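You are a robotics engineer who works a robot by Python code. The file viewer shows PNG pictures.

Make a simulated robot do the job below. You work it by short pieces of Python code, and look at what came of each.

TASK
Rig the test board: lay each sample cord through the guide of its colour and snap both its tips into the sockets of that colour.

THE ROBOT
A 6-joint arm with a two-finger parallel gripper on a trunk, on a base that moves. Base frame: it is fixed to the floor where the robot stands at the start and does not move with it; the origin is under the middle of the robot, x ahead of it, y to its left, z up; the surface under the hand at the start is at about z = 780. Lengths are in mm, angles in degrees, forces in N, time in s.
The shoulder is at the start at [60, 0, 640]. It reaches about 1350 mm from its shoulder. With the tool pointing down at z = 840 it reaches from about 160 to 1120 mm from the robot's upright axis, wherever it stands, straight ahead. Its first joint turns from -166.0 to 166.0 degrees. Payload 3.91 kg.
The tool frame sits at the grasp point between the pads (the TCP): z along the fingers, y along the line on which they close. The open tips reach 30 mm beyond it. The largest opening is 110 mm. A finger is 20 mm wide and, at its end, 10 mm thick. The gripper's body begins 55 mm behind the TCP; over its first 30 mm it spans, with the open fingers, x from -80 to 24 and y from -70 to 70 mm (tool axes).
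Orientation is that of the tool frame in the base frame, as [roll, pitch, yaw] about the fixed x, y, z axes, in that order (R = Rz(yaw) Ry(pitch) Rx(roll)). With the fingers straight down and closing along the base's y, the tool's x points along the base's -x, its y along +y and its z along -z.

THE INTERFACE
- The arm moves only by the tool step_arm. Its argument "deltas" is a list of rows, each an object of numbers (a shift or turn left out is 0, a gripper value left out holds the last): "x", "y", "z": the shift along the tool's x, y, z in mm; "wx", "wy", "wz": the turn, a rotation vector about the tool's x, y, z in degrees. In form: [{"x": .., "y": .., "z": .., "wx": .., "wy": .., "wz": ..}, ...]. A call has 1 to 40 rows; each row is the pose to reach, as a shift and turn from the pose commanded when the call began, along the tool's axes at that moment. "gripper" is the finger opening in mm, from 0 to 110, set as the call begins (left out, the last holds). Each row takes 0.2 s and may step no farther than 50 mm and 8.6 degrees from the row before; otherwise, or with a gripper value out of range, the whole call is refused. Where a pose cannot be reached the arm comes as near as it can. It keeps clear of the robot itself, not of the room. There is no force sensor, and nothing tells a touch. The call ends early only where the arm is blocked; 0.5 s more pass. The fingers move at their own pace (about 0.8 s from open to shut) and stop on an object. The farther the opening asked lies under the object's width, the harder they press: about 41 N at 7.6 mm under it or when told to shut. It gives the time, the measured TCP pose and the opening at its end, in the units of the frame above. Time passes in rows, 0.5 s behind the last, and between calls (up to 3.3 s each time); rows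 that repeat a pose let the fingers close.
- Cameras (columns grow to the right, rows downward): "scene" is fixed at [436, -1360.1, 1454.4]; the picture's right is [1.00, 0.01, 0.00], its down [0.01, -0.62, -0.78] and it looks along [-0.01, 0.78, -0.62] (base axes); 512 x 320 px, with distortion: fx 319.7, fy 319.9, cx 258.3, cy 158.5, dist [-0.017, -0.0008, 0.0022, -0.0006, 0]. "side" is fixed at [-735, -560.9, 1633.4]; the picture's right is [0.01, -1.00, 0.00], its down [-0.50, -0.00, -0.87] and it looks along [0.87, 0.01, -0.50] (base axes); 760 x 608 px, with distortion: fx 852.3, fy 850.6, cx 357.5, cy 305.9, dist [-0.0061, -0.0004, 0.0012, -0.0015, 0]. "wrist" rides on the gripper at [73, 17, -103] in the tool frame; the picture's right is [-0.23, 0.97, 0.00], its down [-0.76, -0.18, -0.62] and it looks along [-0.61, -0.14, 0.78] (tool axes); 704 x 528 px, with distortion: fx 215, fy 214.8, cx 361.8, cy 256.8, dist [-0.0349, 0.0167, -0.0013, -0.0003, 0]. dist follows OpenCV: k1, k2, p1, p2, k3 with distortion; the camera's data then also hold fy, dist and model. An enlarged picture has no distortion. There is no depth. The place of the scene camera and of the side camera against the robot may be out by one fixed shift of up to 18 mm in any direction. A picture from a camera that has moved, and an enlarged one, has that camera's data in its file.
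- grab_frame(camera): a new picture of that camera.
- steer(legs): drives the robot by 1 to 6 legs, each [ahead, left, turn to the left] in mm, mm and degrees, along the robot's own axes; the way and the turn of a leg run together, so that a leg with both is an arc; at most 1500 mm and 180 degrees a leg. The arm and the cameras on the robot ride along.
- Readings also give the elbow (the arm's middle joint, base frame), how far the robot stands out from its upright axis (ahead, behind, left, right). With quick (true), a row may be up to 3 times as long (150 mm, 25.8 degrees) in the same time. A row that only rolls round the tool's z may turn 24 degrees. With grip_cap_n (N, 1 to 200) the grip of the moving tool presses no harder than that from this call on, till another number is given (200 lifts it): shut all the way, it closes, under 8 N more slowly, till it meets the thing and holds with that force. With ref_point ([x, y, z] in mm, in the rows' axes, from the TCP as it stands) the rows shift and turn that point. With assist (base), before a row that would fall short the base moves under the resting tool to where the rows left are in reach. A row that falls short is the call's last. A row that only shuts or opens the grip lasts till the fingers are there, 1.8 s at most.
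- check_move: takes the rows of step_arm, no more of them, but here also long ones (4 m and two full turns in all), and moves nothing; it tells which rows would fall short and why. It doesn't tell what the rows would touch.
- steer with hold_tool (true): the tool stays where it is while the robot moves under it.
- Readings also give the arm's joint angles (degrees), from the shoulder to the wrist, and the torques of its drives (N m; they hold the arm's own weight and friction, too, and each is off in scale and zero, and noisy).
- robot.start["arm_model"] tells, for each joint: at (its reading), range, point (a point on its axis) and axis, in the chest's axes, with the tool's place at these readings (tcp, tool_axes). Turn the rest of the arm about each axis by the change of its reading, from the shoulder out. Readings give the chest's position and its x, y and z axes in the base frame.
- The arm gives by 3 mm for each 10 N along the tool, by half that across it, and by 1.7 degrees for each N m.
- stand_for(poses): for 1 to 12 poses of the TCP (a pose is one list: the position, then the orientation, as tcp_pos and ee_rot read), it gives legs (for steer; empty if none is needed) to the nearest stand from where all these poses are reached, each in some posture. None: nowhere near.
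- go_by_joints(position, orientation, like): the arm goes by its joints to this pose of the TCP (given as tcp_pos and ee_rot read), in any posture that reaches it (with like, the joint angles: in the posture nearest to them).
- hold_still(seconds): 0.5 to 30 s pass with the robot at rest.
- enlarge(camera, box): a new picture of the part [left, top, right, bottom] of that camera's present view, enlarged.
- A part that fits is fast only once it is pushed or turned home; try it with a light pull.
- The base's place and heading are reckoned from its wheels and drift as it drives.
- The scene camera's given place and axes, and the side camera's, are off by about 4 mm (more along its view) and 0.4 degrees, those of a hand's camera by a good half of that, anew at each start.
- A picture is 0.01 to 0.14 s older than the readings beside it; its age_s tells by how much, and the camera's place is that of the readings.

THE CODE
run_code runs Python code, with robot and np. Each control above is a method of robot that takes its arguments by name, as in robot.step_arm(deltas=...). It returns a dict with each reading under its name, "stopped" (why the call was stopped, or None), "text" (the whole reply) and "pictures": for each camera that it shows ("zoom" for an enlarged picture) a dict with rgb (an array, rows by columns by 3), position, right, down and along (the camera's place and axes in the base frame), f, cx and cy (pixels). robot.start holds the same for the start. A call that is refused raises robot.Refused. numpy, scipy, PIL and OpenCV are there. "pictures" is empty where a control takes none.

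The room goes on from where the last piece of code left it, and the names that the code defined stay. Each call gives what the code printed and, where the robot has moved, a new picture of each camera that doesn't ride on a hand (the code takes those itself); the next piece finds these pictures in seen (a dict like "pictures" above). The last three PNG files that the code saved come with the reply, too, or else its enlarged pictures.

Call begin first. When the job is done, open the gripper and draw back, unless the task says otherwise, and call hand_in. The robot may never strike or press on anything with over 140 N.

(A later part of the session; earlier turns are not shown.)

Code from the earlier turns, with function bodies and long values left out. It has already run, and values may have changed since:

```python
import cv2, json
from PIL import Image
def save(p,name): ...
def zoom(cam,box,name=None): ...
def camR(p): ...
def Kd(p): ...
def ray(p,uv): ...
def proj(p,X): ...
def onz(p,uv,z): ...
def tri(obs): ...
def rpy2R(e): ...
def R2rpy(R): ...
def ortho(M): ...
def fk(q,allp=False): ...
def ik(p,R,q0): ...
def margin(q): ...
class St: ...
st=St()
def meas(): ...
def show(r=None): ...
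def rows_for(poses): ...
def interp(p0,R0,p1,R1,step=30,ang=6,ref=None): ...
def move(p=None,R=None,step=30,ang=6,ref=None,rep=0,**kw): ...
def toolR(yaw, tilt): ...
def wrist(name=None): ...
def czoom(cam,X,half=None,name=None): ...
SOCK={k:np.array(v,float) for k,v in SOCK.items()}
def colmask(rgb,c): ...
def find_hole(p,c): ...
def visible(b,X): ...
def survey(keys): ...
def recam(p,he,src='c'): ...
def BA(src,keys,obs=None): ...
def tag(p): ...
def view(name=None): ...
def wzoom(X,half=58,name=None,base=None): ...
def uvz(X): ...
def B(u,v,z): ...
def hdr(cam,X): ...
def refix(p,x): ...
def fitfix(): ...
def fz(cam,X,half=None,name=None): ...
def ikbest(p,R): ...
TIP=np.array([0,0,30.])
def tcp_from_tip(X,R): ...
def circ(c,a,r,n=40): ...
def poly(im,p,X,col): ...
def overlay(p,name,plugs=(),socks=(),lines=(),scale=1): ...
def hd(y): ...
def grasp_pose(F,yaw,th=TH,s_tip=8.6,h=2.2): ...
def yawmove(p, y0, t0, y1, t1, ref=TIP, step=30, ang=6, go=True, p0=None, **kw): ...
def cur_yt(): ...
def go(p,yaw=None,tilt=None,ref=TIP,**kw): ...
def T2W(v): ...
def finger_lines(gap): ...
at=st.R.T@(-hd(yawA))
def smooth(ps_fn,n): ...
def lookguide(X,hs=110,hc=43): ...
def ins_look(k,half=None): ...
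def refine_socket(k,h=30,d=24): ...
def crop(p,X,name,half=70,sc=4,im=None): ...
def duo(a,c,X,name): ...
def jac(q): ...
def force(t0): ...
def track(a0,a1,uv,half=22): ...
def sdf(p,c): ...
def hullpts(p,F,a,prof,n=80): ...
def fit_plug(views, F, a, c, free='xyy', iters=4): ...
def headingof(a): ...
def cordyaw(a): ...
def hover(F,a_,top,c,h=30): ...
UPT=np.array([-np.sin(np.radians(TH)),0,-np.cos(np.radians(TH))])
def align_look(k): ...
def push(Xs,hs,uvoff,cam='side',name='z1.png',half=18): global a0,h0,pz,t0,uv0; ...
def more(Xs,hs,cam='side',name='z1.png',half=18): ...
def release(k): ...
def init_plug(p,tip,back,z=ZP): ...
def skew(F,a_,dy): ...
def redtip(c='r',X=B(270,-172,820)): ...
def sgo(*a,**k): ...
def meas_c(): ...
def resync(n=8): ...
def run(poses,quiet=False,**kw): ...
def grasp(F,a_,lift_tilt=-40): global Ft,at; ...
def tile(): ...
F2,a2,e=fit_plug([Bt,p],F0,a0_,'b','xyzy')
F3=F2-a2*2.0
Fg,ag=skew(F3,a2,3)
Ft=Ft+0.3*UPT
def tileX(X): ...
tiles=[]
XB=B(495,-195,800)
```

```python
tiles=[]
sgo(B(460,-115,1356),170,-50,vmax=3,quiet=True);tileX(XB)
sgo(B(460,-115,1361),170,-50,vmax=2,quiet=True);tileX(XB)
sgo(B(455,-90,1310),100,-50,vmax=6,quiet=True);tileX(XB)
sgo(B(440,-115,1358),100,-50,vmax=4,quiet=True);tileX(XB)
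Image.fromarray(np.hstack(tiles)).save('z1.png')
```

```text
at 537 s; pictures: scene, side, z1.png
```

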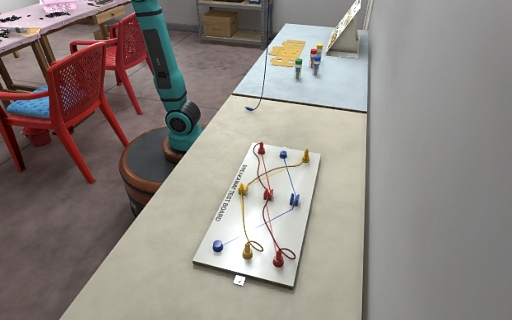

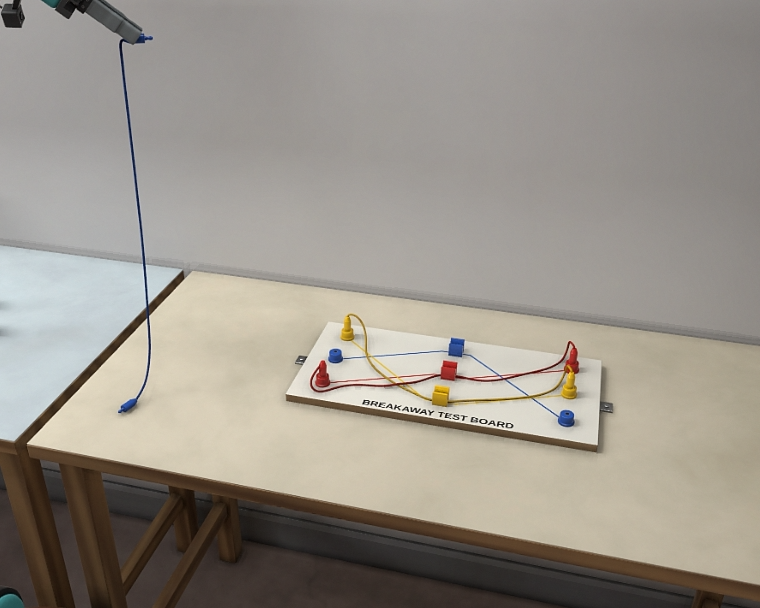

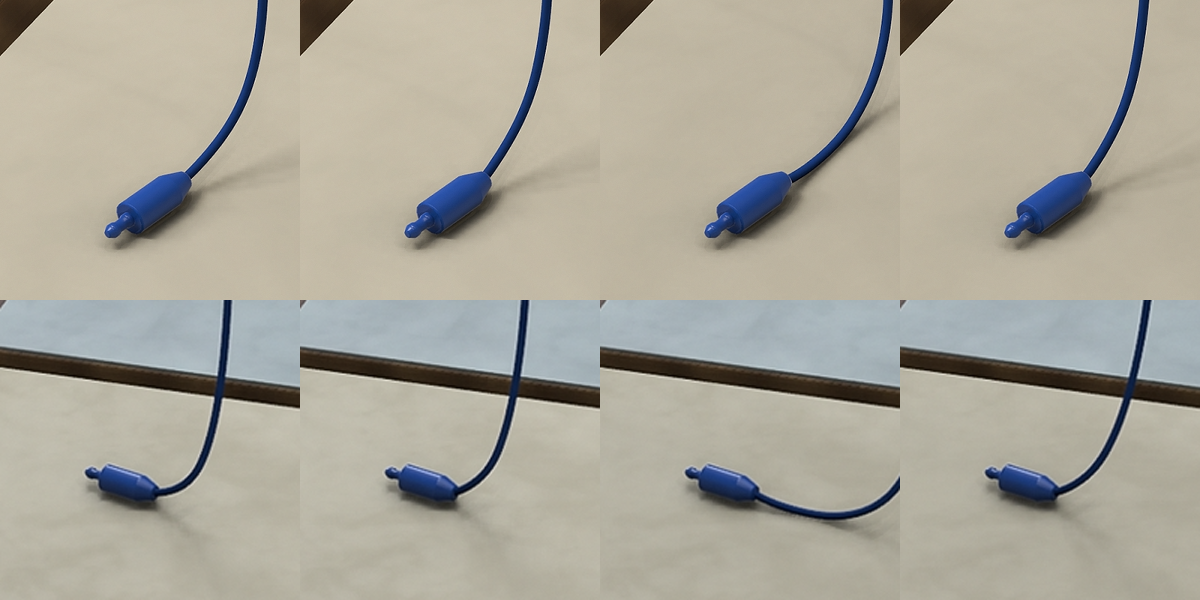

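```python
ims={'r':[],'b':[]}
for i in range(4):
    robot.hold_still(seconds=0.7)
    X=SOCK['rL']+[0,0,20];a=fz('side',X);ims['r'].append(crop(a,X,None,75,2))
    X=B(492,-195,795);a=fz('scene',X);ims['b'].append(crop(a,X,None,37,4)[:296,:296])
for c in 'rb':
    M=[colmask(x,c) for x in ims[c]];print(c,[int((M[0]^m).sum()) for m in M],M[0].sum())
row2=np.hstack([cv2.resize(x,(300,300)) for x in ims['b']])
Image.fromarray(np.vstack([np.hstack(ims['r']),row2])).save('z1.png')
X=T2W(Ft);fz('side',X,None,'z2.png');wzoom(T2W([0,0,22]),58,'z3.png');
```

```text
r [0, 32, 25, 25] 24187
b [0, 221, 208, 230] 12040
at 539 s; pictures: scene, side, z1.png, z2.png, z3.png
```

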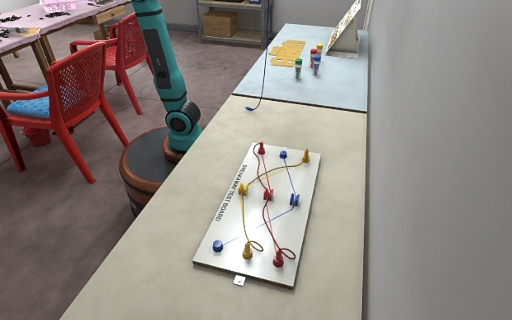

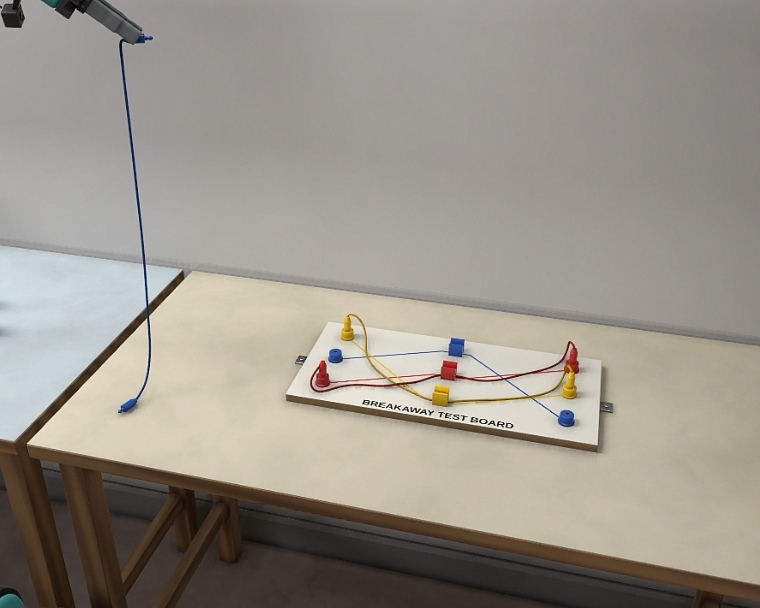

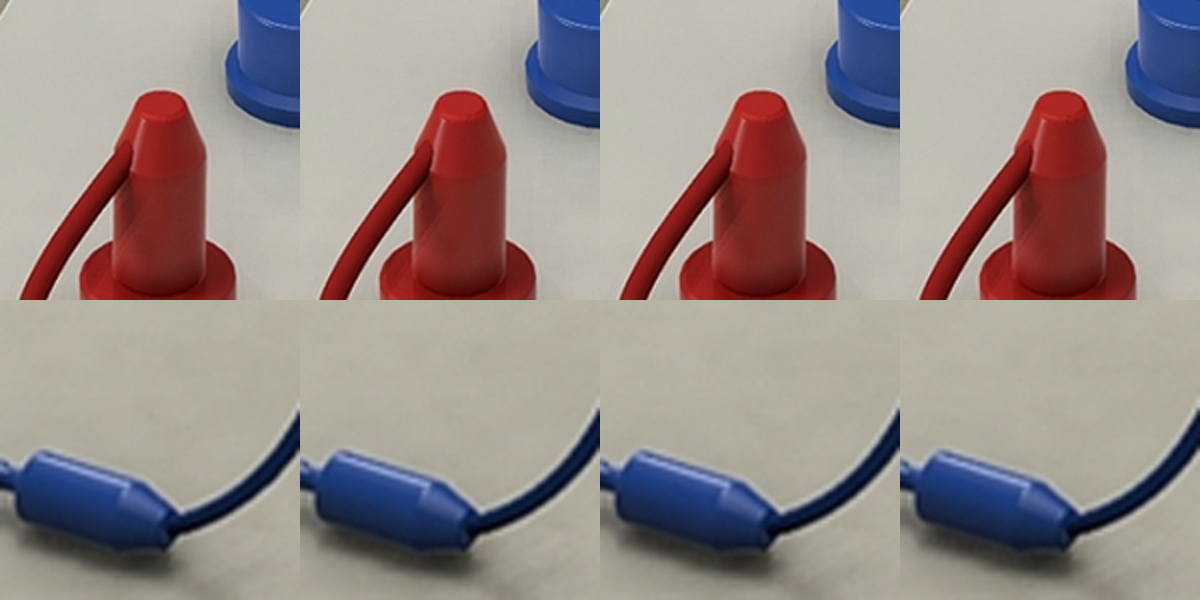

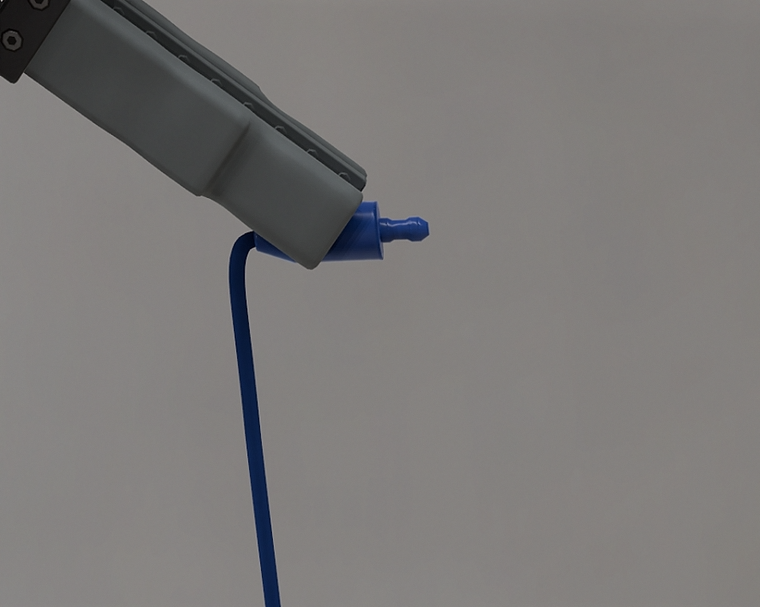

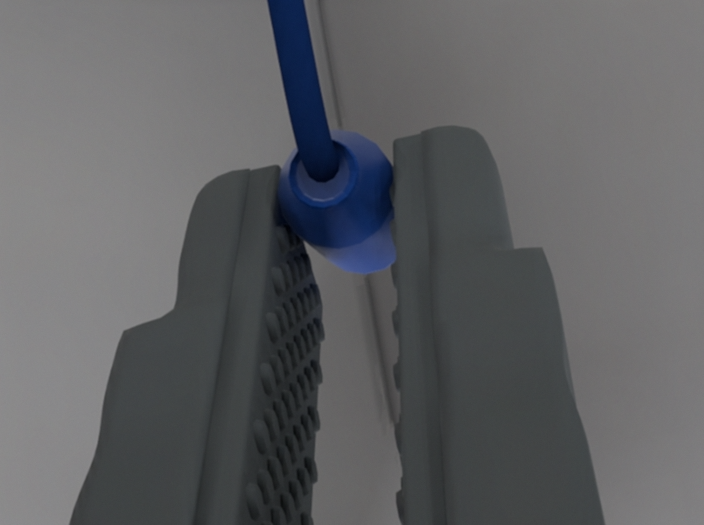

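```python
tiles=[]
sgo(B(455,-150,1375),100,-50,vmax=3,quiet=True);tileX(B(485,-190,805))
sgo(B(458,-175,1392),100,-50,vmax=2,quiet=True);tileX(B(485,-190,805))
sgo(B(460,-188,1402),100,-50,vmax=1.5,quiet=True);tileX(B(485,-190,805))
sgo(B(460,-188,1420),100,-50,vmax=2,quiet=True);tileX(B(485,-190,815))
Image.fromarray(np.hstack(tiles)).save('z1.png')
```

```text
at 562 s; pictures: scene, side, z1.png
```

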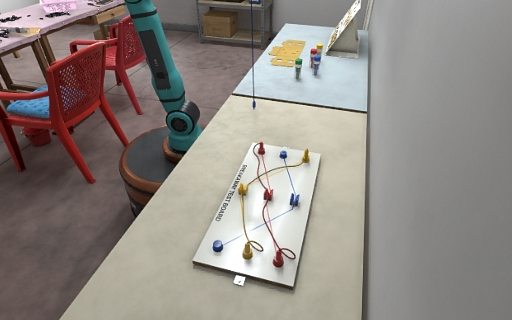

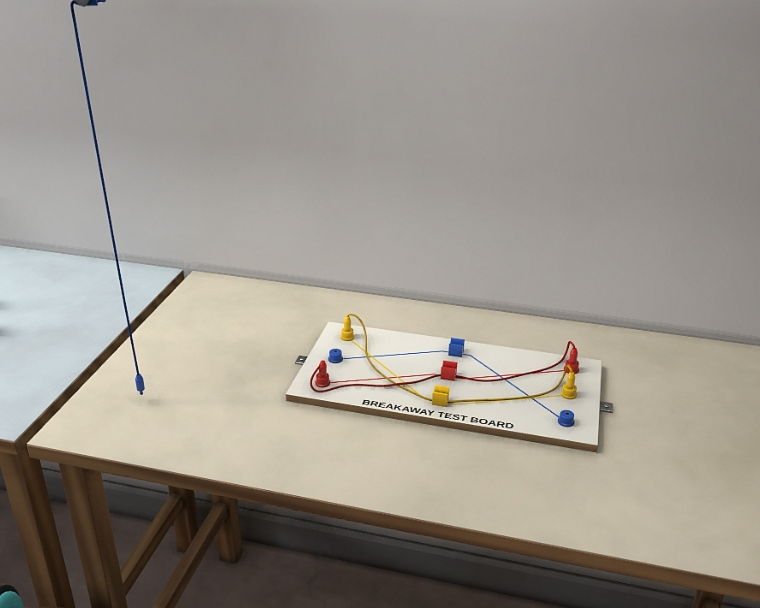

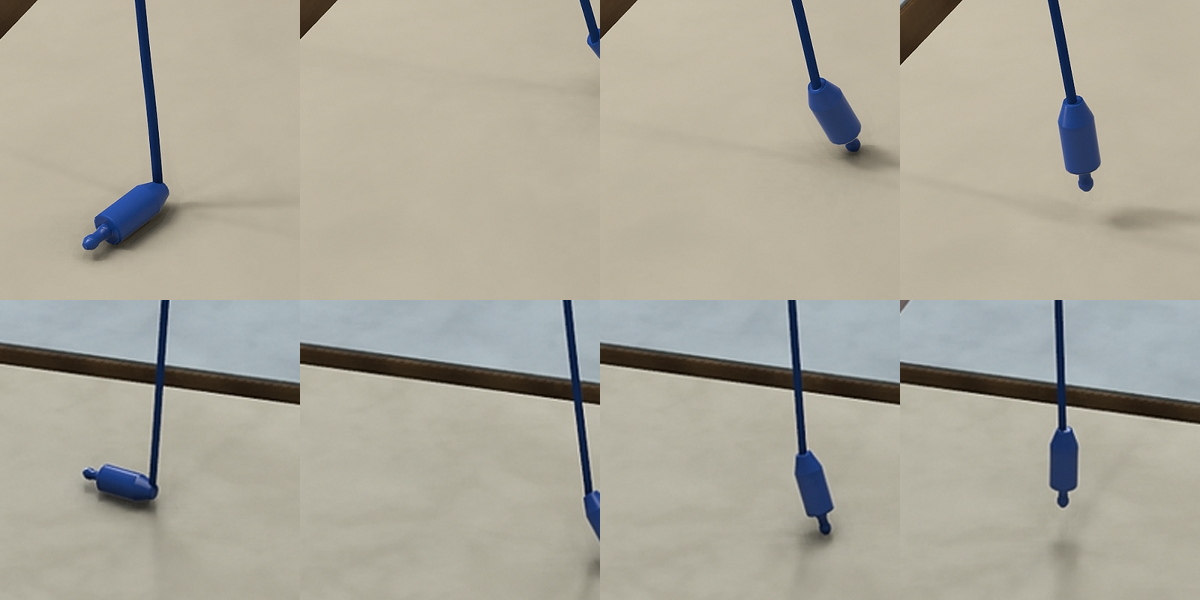

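```python
sgo(B(160,-172,1420),76,-50,vmax=10)
robot.hold_still(seconds=15)
tiles=[]
XB=B(150,-172,805)
ps=[]
for (u,z,n) in [(130,1405,10),(90,1396,12),(55,1386,10)]:
    p0=ps[-1][0] if ps else st.p;ps+=interp(p0,st.R,B(u,-174,z)-st.R@TIP,st.R,step=3.5)
run(ps);tileX(XB)
sgo(B(30,-176,1376),vmax=3,quiet=True);tileX(XB)
Image.fromarray(np.hstack(tiles)).save('z1.png')
```

```text
t 572.8 tcp [344.9, -478.7, 1438.1] rot [-180.0, 49.7, 76.3] gap 11.6 q [45.6, -2.2, 0.0, 59.0, -40.4, 90.9, 45.3] stop None
t 596.0 tcp [315.1, -581.4, 1404.2] rot [-180.0, 49.7, 76.3] gap 11.6 q [55.8, 1.3, 0.0, 59.5, -34.8, 82.4, 40.8] stop None
at 602 s; pictures: scene, side, z1.png
```

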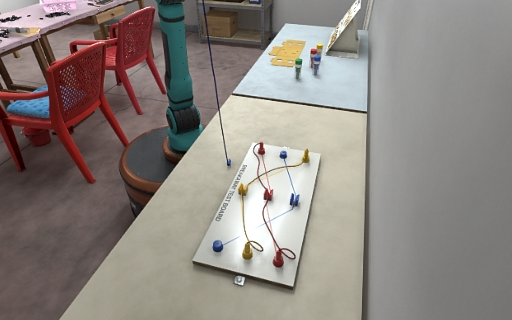

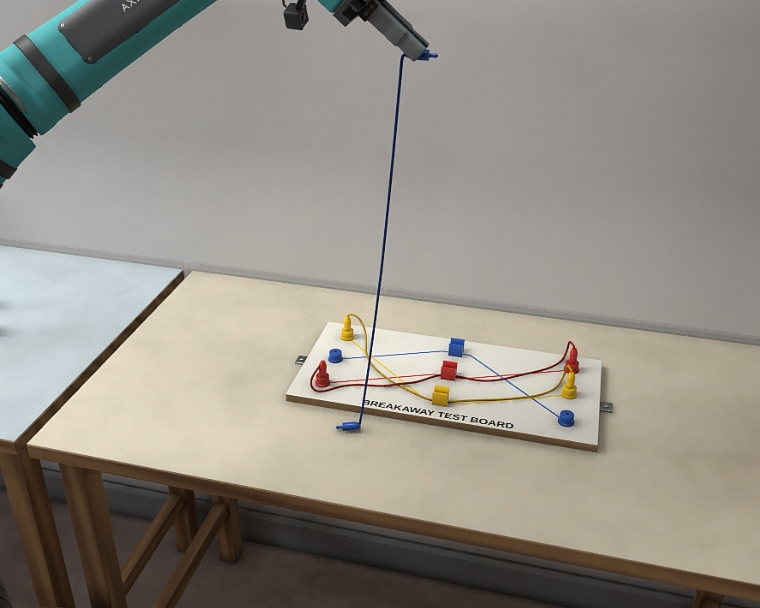

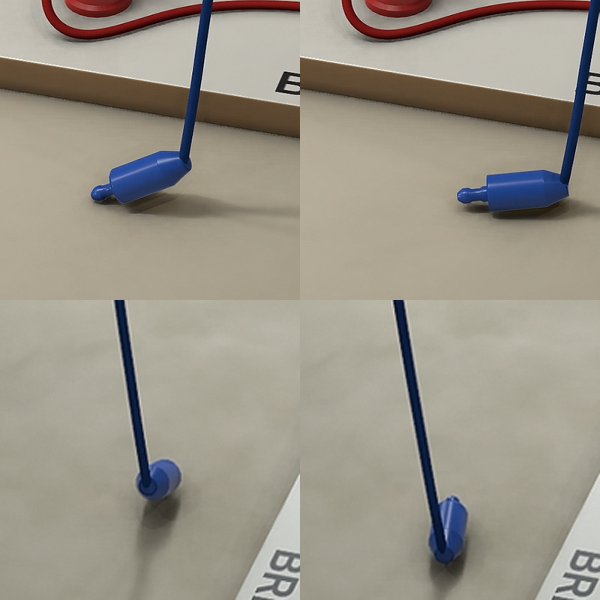

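```python
tiles=[];XB=B(110,-168,800)
sgo(B(10,-176,1380),vmax=2.5,quiet=True);tileX(XB)
sgo(B(-10,-178,1378),vmax=2.5,quiet=True);tileX(XB)
sgo(B(-10,-165,1350),vmax=3,quiet=True);tileX(XB)
Image.fromarray(np.hstack(tiles)).save('z1.png')
a=fz('side',XB,None,'z2.png')
```

```text
at 612 s; pictures: scene, side, z1.png, z2.png
```

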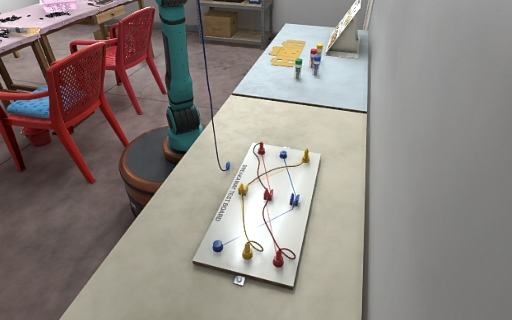

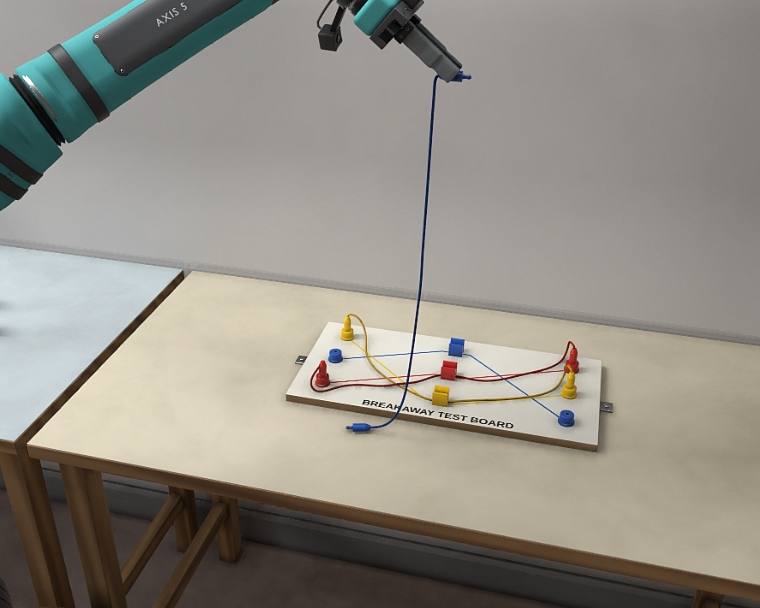

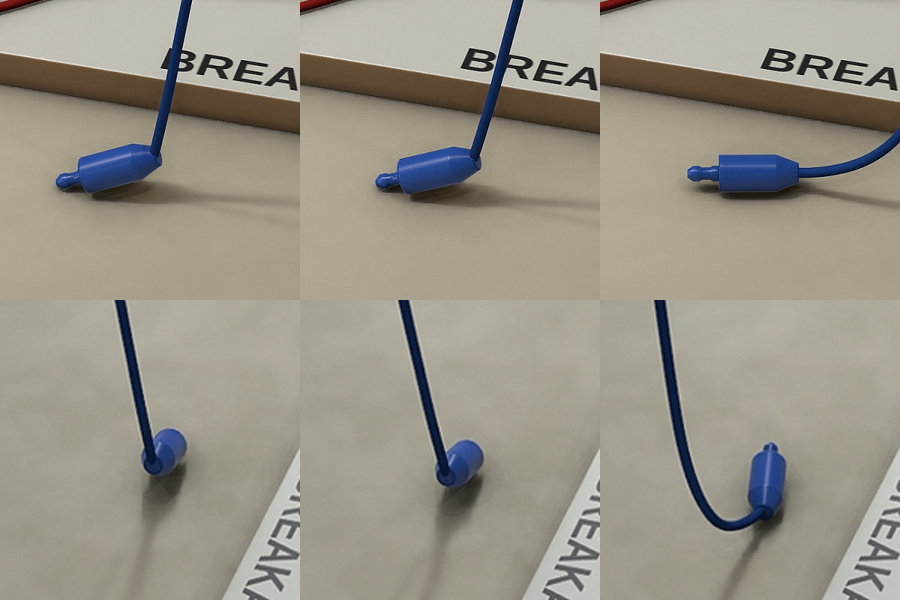

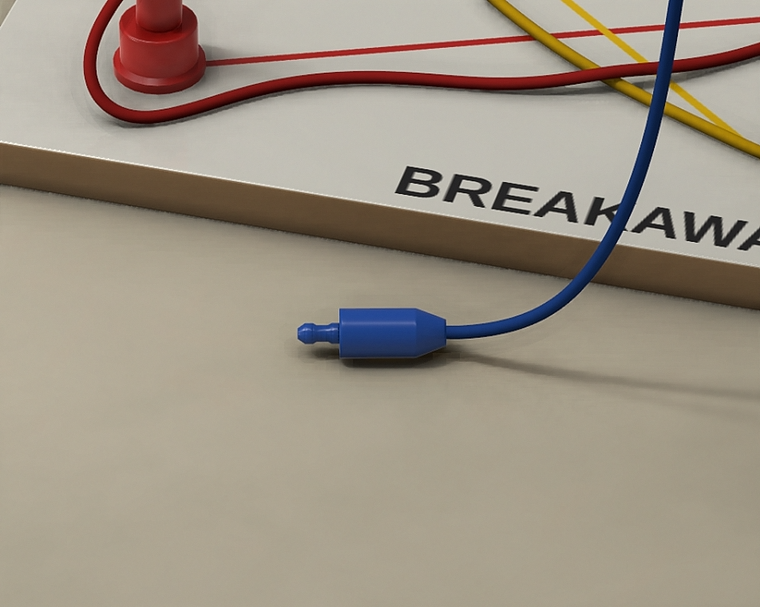

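```python
def plug_from_side(a,c='b'):
    pass
t_=onz(a,(298,334),787);b_=onz(a,(446,334),787);print(uvz(t_),uvz(b_),cordyaw(t_-b_))
tiles=[];XB=B(100,-168,800)
sgo(B(-15,-185,1378),vmax=3,quiet=True);tileX(XB)
sgo(B(-45,-195,1377),vmax=2.5,quiet=True);tileX(XB)
sgo(B(-60,-205,1362),vmax=2.5,quiet=True);tileX(XB)
sgo(B(-50,-195,1345),vmax=3,quiet=True);tileX(XB)
Image.fromarray(np.hstack(tiles)).save('z1.png')
a=fz('side',XB,None,'z2.png')
```

```text
[ 131.91 -170.41  787.  ] [  94.48 -160.13  787.  ] 270.13836160620735
at 626 s; pictures: scene, side, z1.png, z2.png
```

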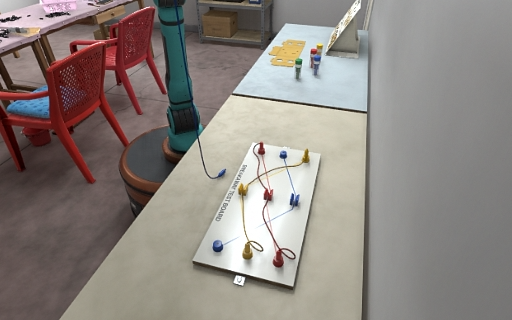

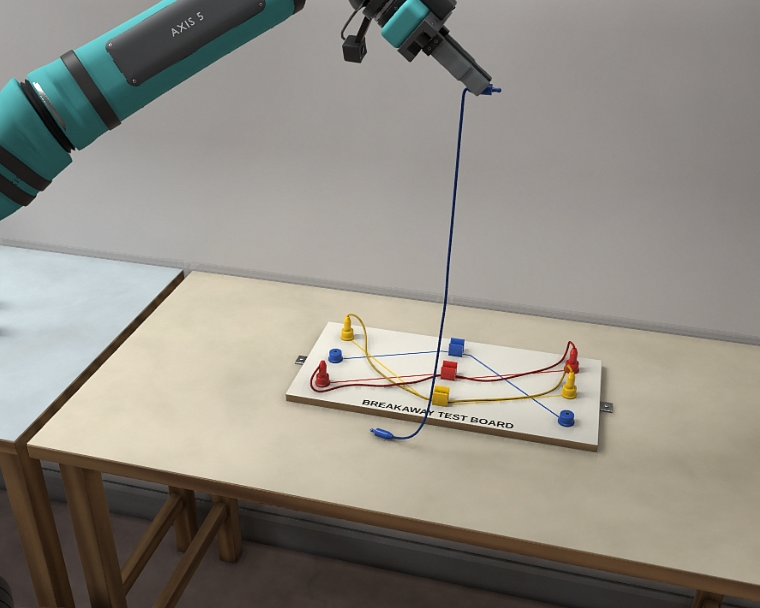

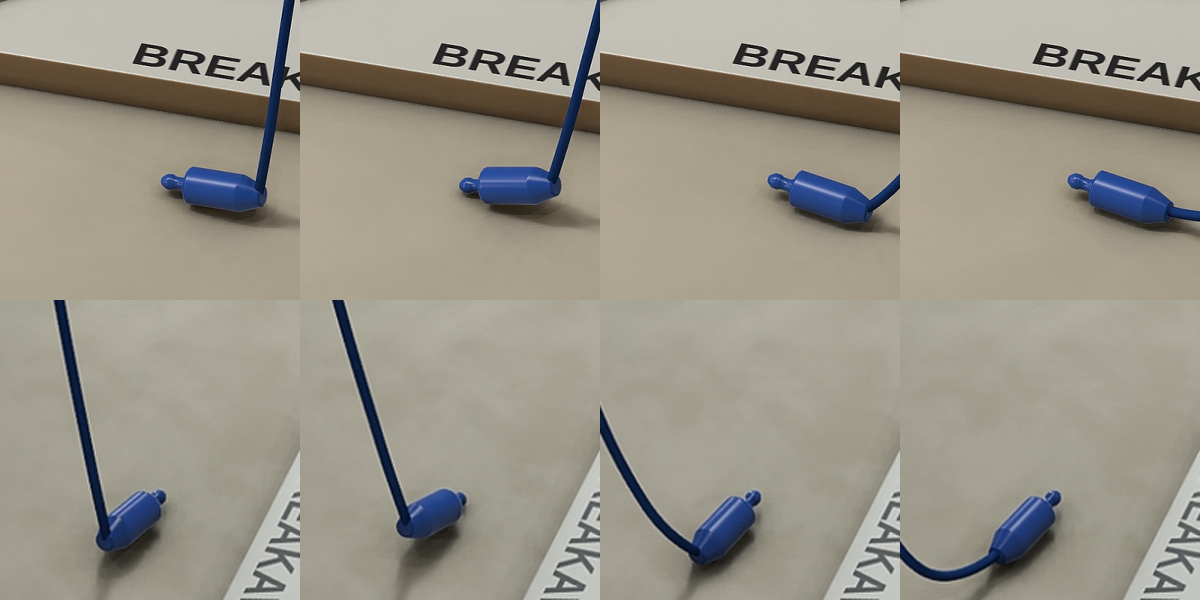

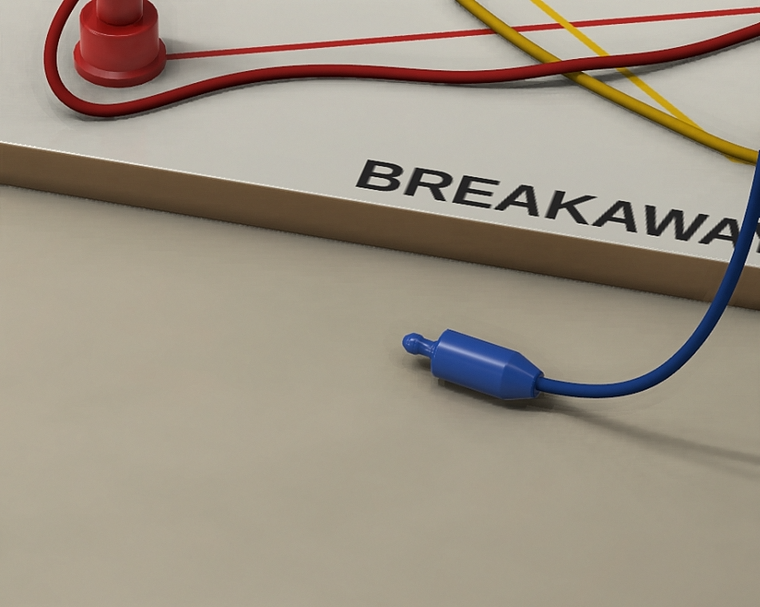

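```python
t_=onz(a,(404,340),787);b_=onz(a,(540,386),787);print(uvz(t_),uvz(b_),cordyaw(t_-b_));BBt,BBb=t_,b_
sgo(B(10,-140,1335),76,-50,vmax=8,quiet=True)
sgo(B(25,-85,1305),76,-45,vmax=8,quiet=True)
sgo(B(32,-20,1250),76,-35,vmax=10,quiet=True)
sgo(B(35,55,1172),76,-22,vmax=10,quiet=True)
sgo(B(5,90,1135),76,-18,vmax=8)
a,a2=lookguide(B(45,-30,830),130,55)
wzoom(B(40,0,800),100,'z3.png');
```

```text
[  93.96 -165.26  787.  ] [  55.37 -174.23  787.  ] 241.6962988000401
t 643.7 tcp [552.9, -710.5, 1163.5] rot [-179.9, 18.2, 75.9] gap 11.6 q [52.0, 27.3, 0.0, 44.2, -14.4, 96.7, 49.0] stop None
at 644 s; pictures: scene, side, z1.png, z2.png, z3.png
```

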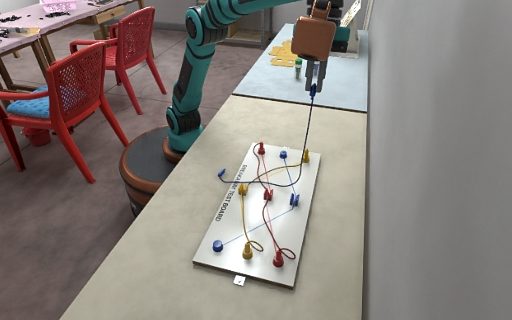

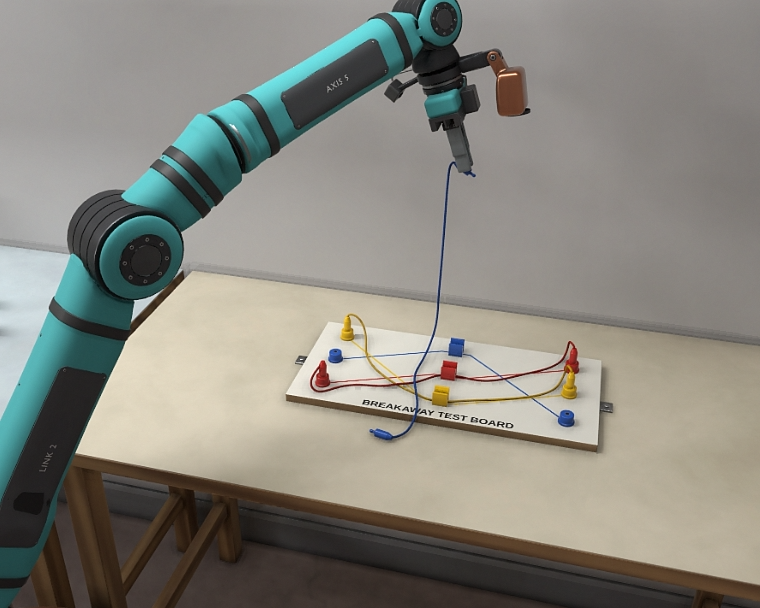

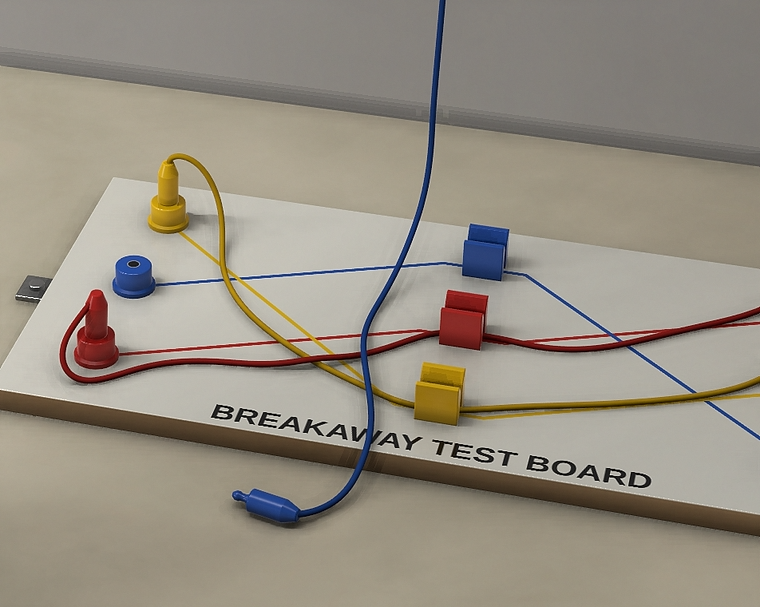

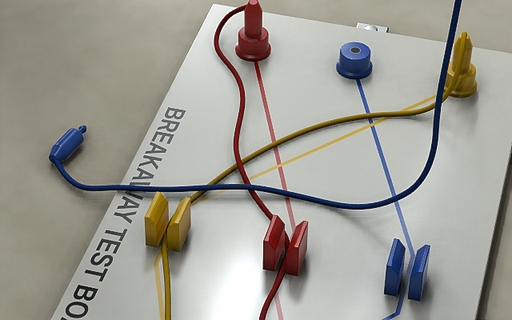

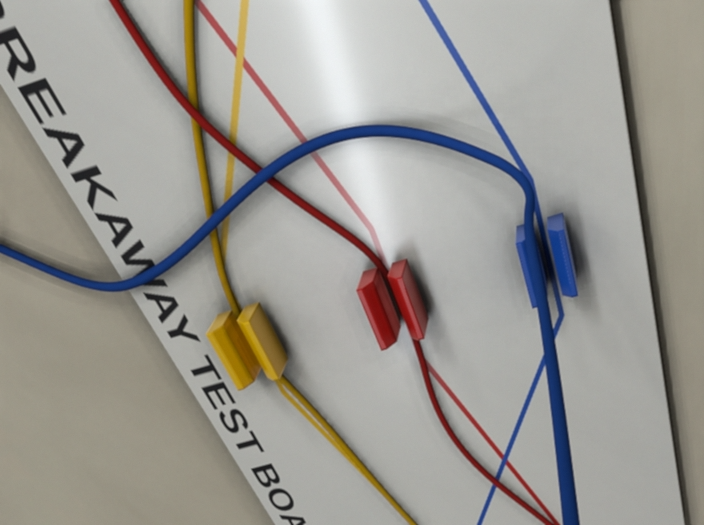

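```python
sgo(B(-50,90,1120),76,-18,vmax=6,quiet=True)
sgo(B(-58,88,1110),76,-18,vmax=4)
a,a2=lookguide(B(25,60,820),80,43)
wzoom(B(20,70,800),60,'z3.png');
```

```text
t 648.9 tcp [535.5, -770.9, 1138.8] rot [-179.9, 18.1, 75.9] gap 11.6 q [55.4, 31.8, 0.0, 39.7, -13.6, 96.0, 45.8] stop None
at 649 s; pictures: scene, side, z1.png, z2.png, z3.png
```

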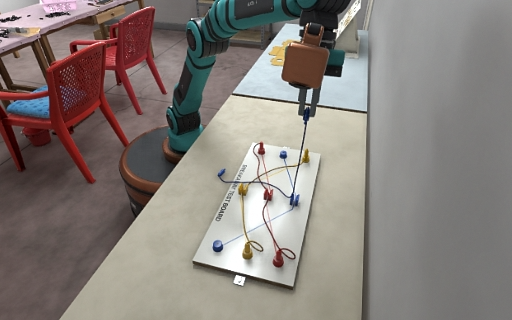

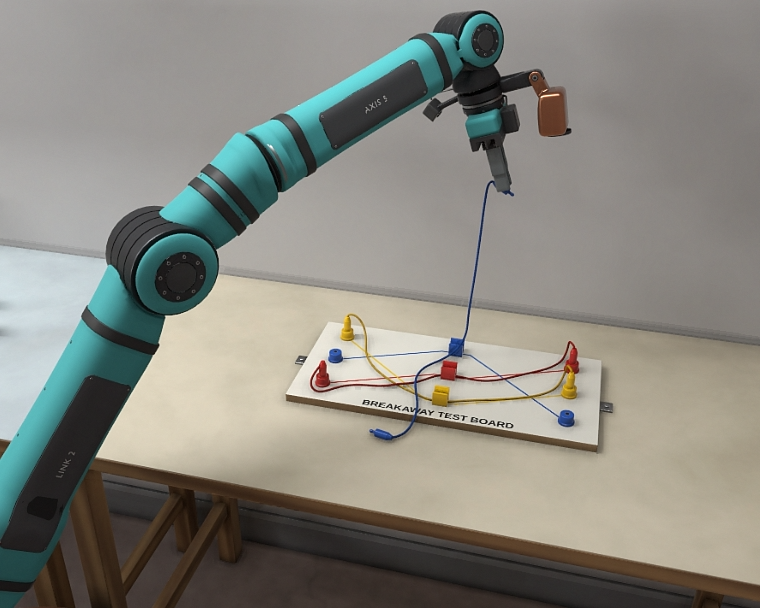

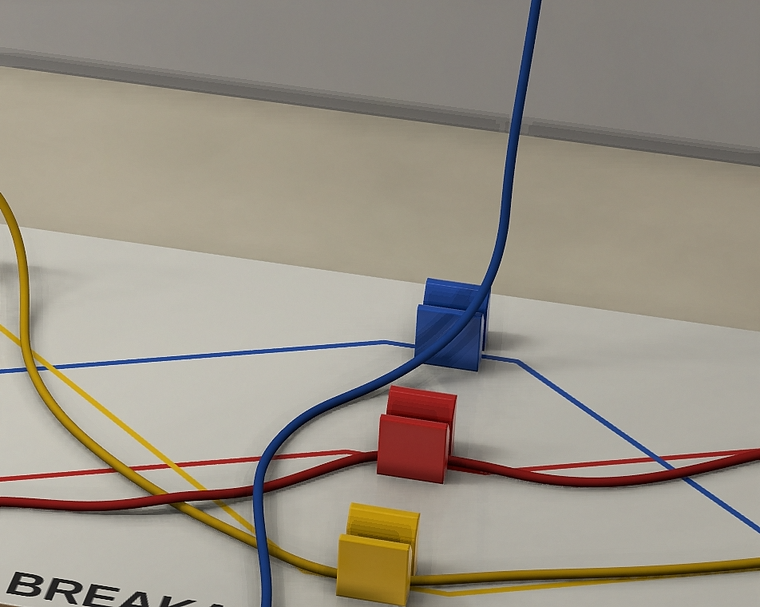

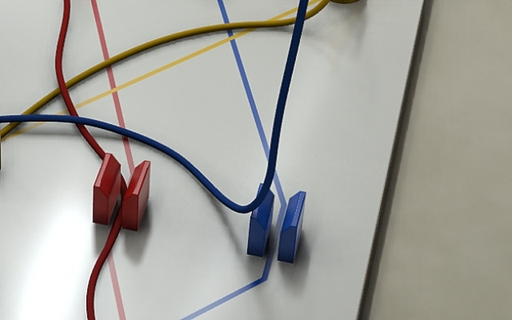

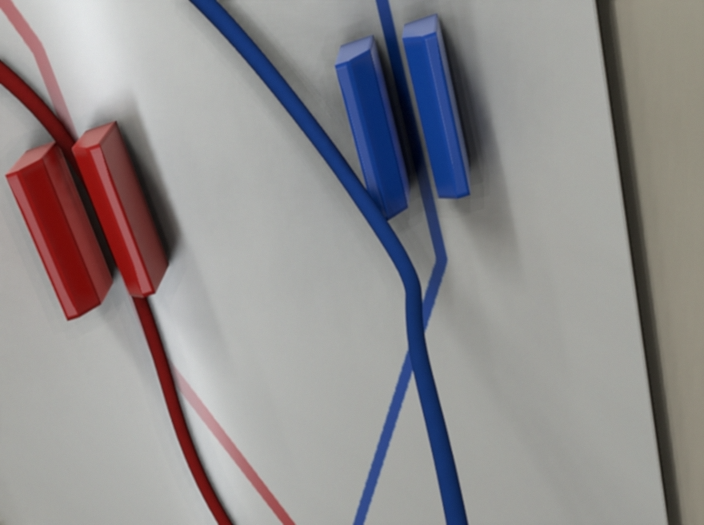

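```python
sgo(B(-30,90,1138),76,-18,vmax=6,quiet=True)
sgo(B(-15,112,1128),76,-18,vmax=5,quiet=True)
sgo(B(-28,112,1112),76,-18,vmax=4)
a,a2=lookguide(B(25,60,820),80,43)
wzoom(B(20,70,800),70,'z3.png');
```

```text
t 655.3 tcp [566.0, -747.8, 1140.9] rot [-179.9, 18.1, 75.9] gap 11.6 q [52.8, 32.0, 0.0, 39.0, -14.2, 97.0, 48.1] stop None
at 655 s; pictures: scene, side, z1.png, z2.png, z3.png
```

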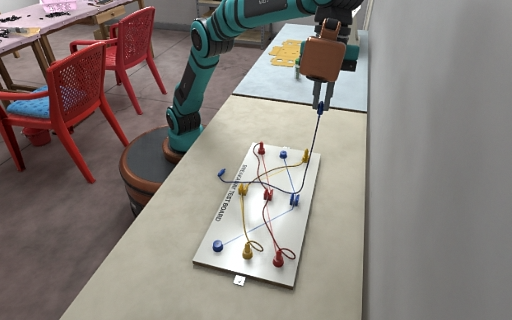

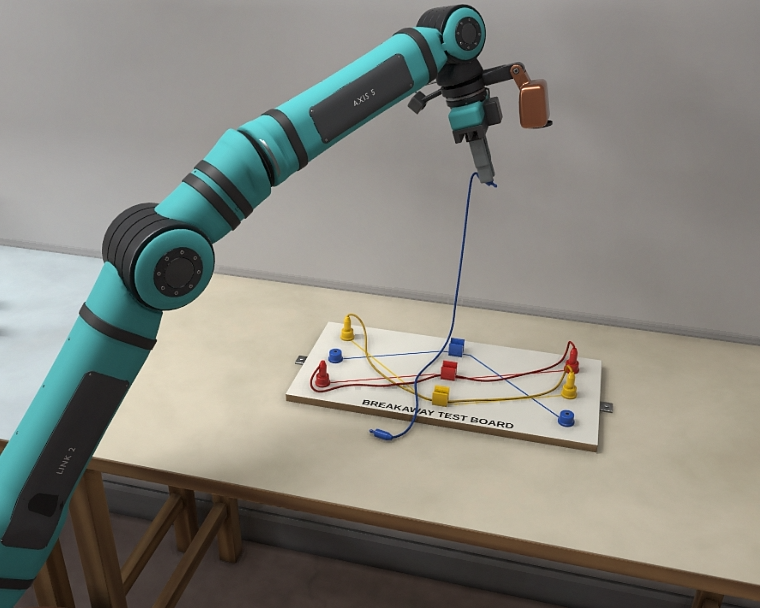

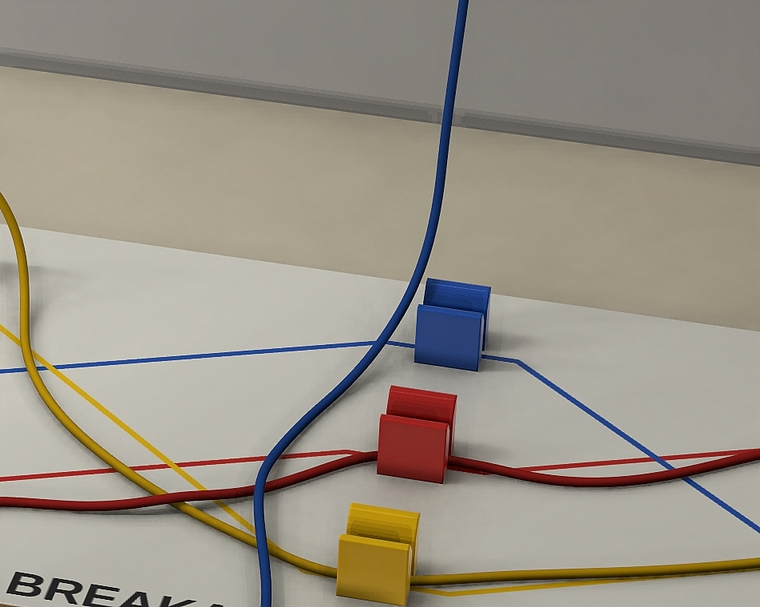

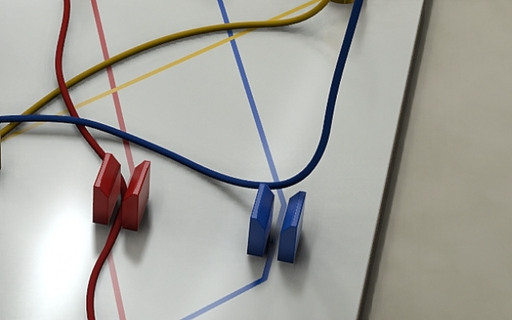

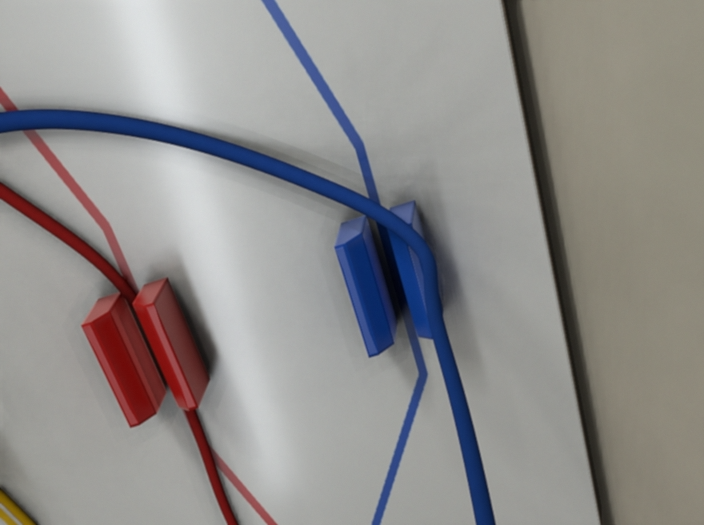

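```python
sgo(B(-48,100,1110),76,-18,vmax=3,quiet=True)
sgo(B(-66,92,1104),76,-18,vmax=3)
a,a2=lookguide(B(15,70,820),64,43)
wzoom(B(10,75,805),60,'z3.png');
```

```text
t 660.4 tcp [536.8, -779.3, 1131.6] rot [-179.9, 18.1, 75.9] gap 11.6 q [55.6, 32.7, 0.0, 38.7, -13.6, 95.9, 45.7] stop None
at 660 s; pictures: scene, side, z1.png, z2.png, z3.png
```

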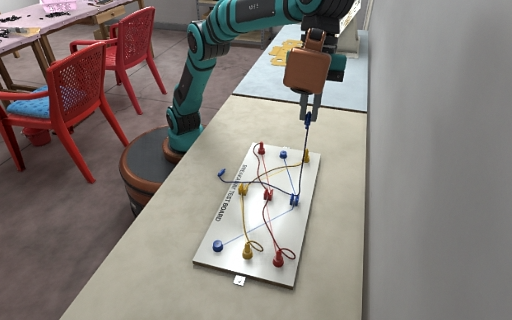

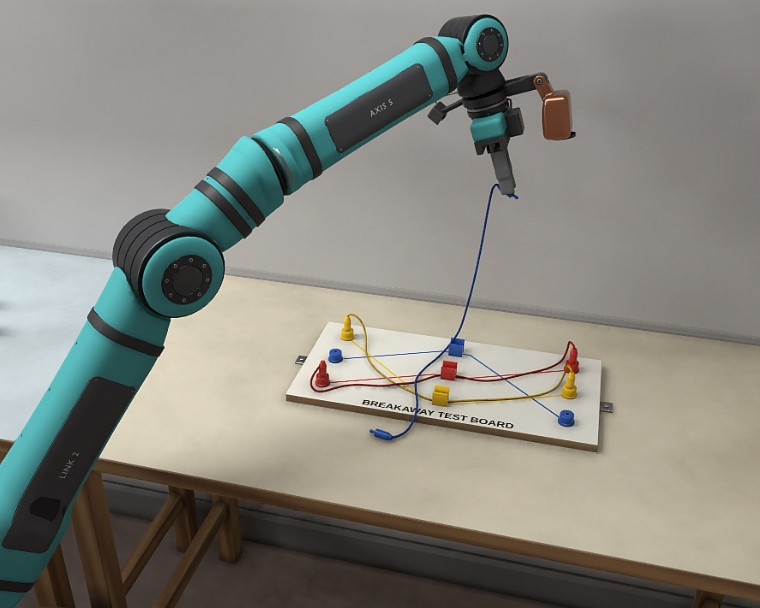

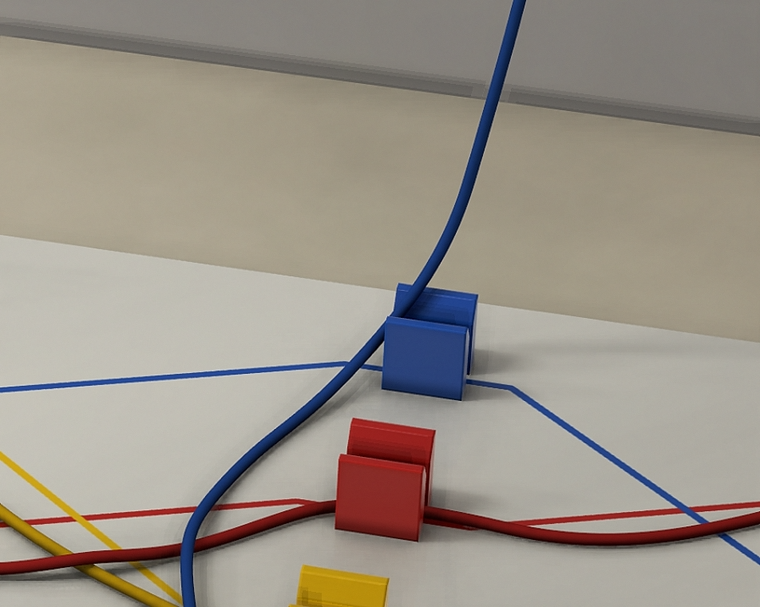

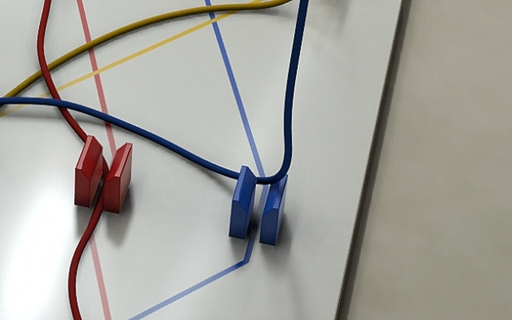

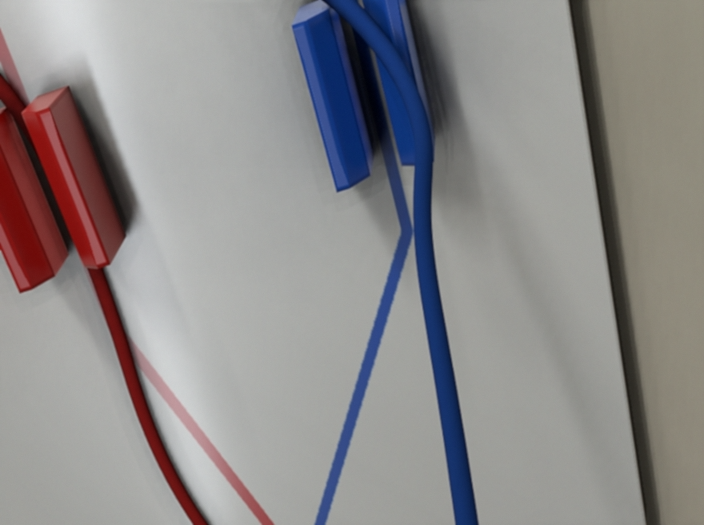

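```python
sgo(B(-72,68,1098),76,-18,vmax=3,quiet=True)
sgo(B(-88,62,1075),76,-15,vmax=4)
a,a2=lookguide(B(15,70,820),64,43)
wzoom(B(0,75,830),60,'z3.png');
```

```text
t 666.1 tcp [502.8, -793.2, 1103.3] rot [-179.7, 15.3, 75.9] gap 11.6 q [58.5, 31.1, 0.0, 44.3, -11.0, 93.5, 43.9] stop None
at 666 s; pictures: scene, side, z1.png, z2.png, z3.png
```

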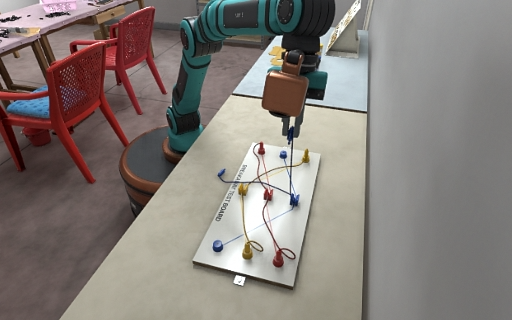

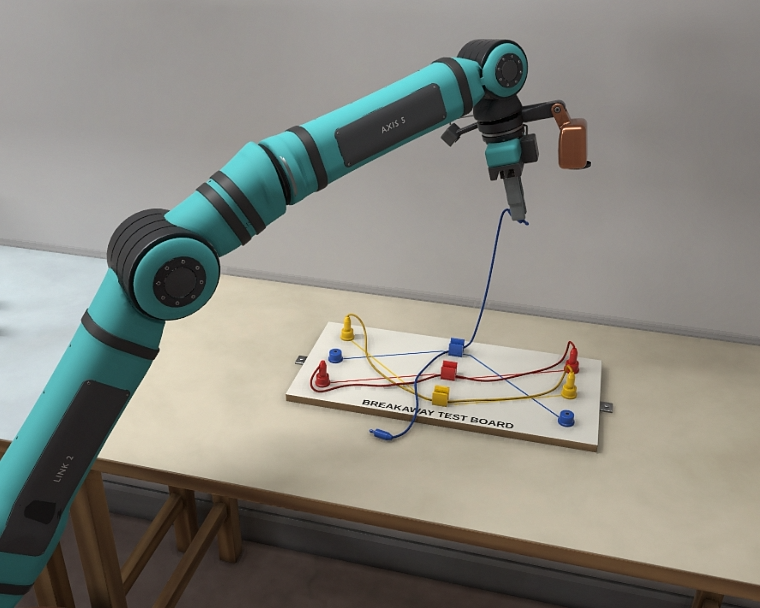

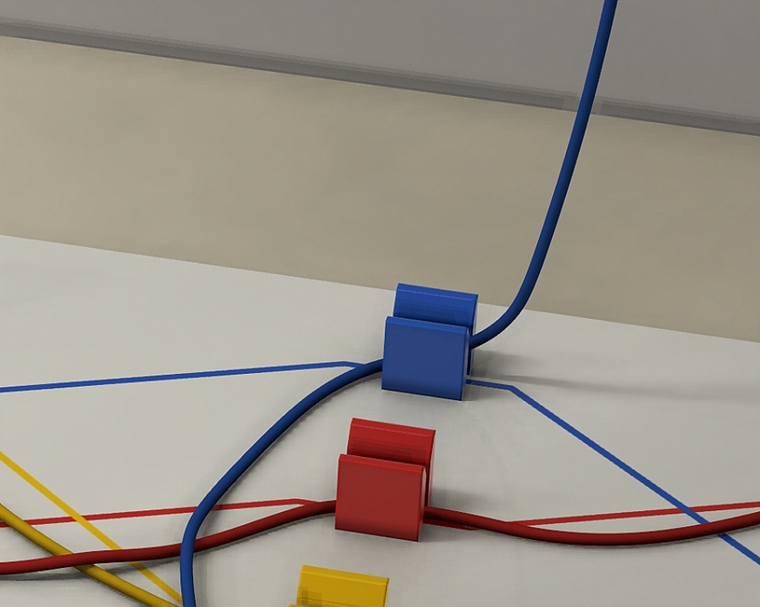

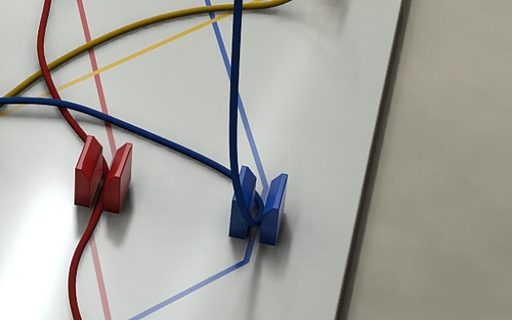

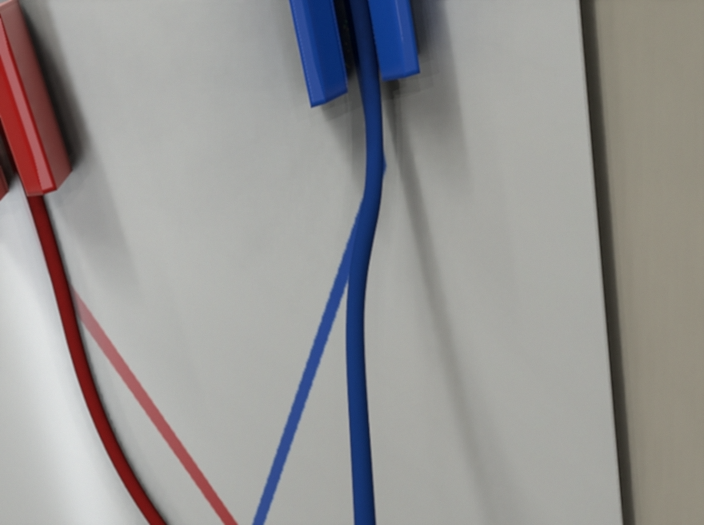

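```python
k='bR'
sgo(B(-120,20,1012),66,0,vmax=10,quiet=True)
sgo(B(-152,-35,940),45,20,vmax=10,quiet=True)
sgo(SOCK[k]+[0,0,62]+hd(123)*30+hd(33)*10,32,38,ref=Ft,vmax=8,quiet=True)
sgo(SOCK[k]+[0,0,30]+hd(123)*30-hd(33)*5,32,40,ref=Ft,vmax=8)
p=wzoom(SOCK[k],58);e=find_hole(p,k[0]);print(e)
overlay(p,'z1.png',[(T2W(Ft),st.R@at)],[SOCK[k]])
a=fz('side',B(-90,-10,820),130,'z2.png');c=fz('scene',B(-60,0,820),60,'z3.png')
if e: Xs=onz(p,e[0],SOCK[k][2]);print(Xs-SOCK[k])
```

```text
t 679.2 tcp [298.3, -863.3, 871.1] rot [-179.8, -39.9, 31.8] gap 11.6 q [82.3, 36.5, 0.0, 64.1, 36.1, 96.6, 64.4] stop None
((355.1790466308594, 256.6479797363281), (55.34535598754883, 57.129676818847656), 72.64604949951172)
[ 1.44 -0.49  0.  ]
at 679 s; pictures: scene, side, z1.png, z2.png, z3.png
```

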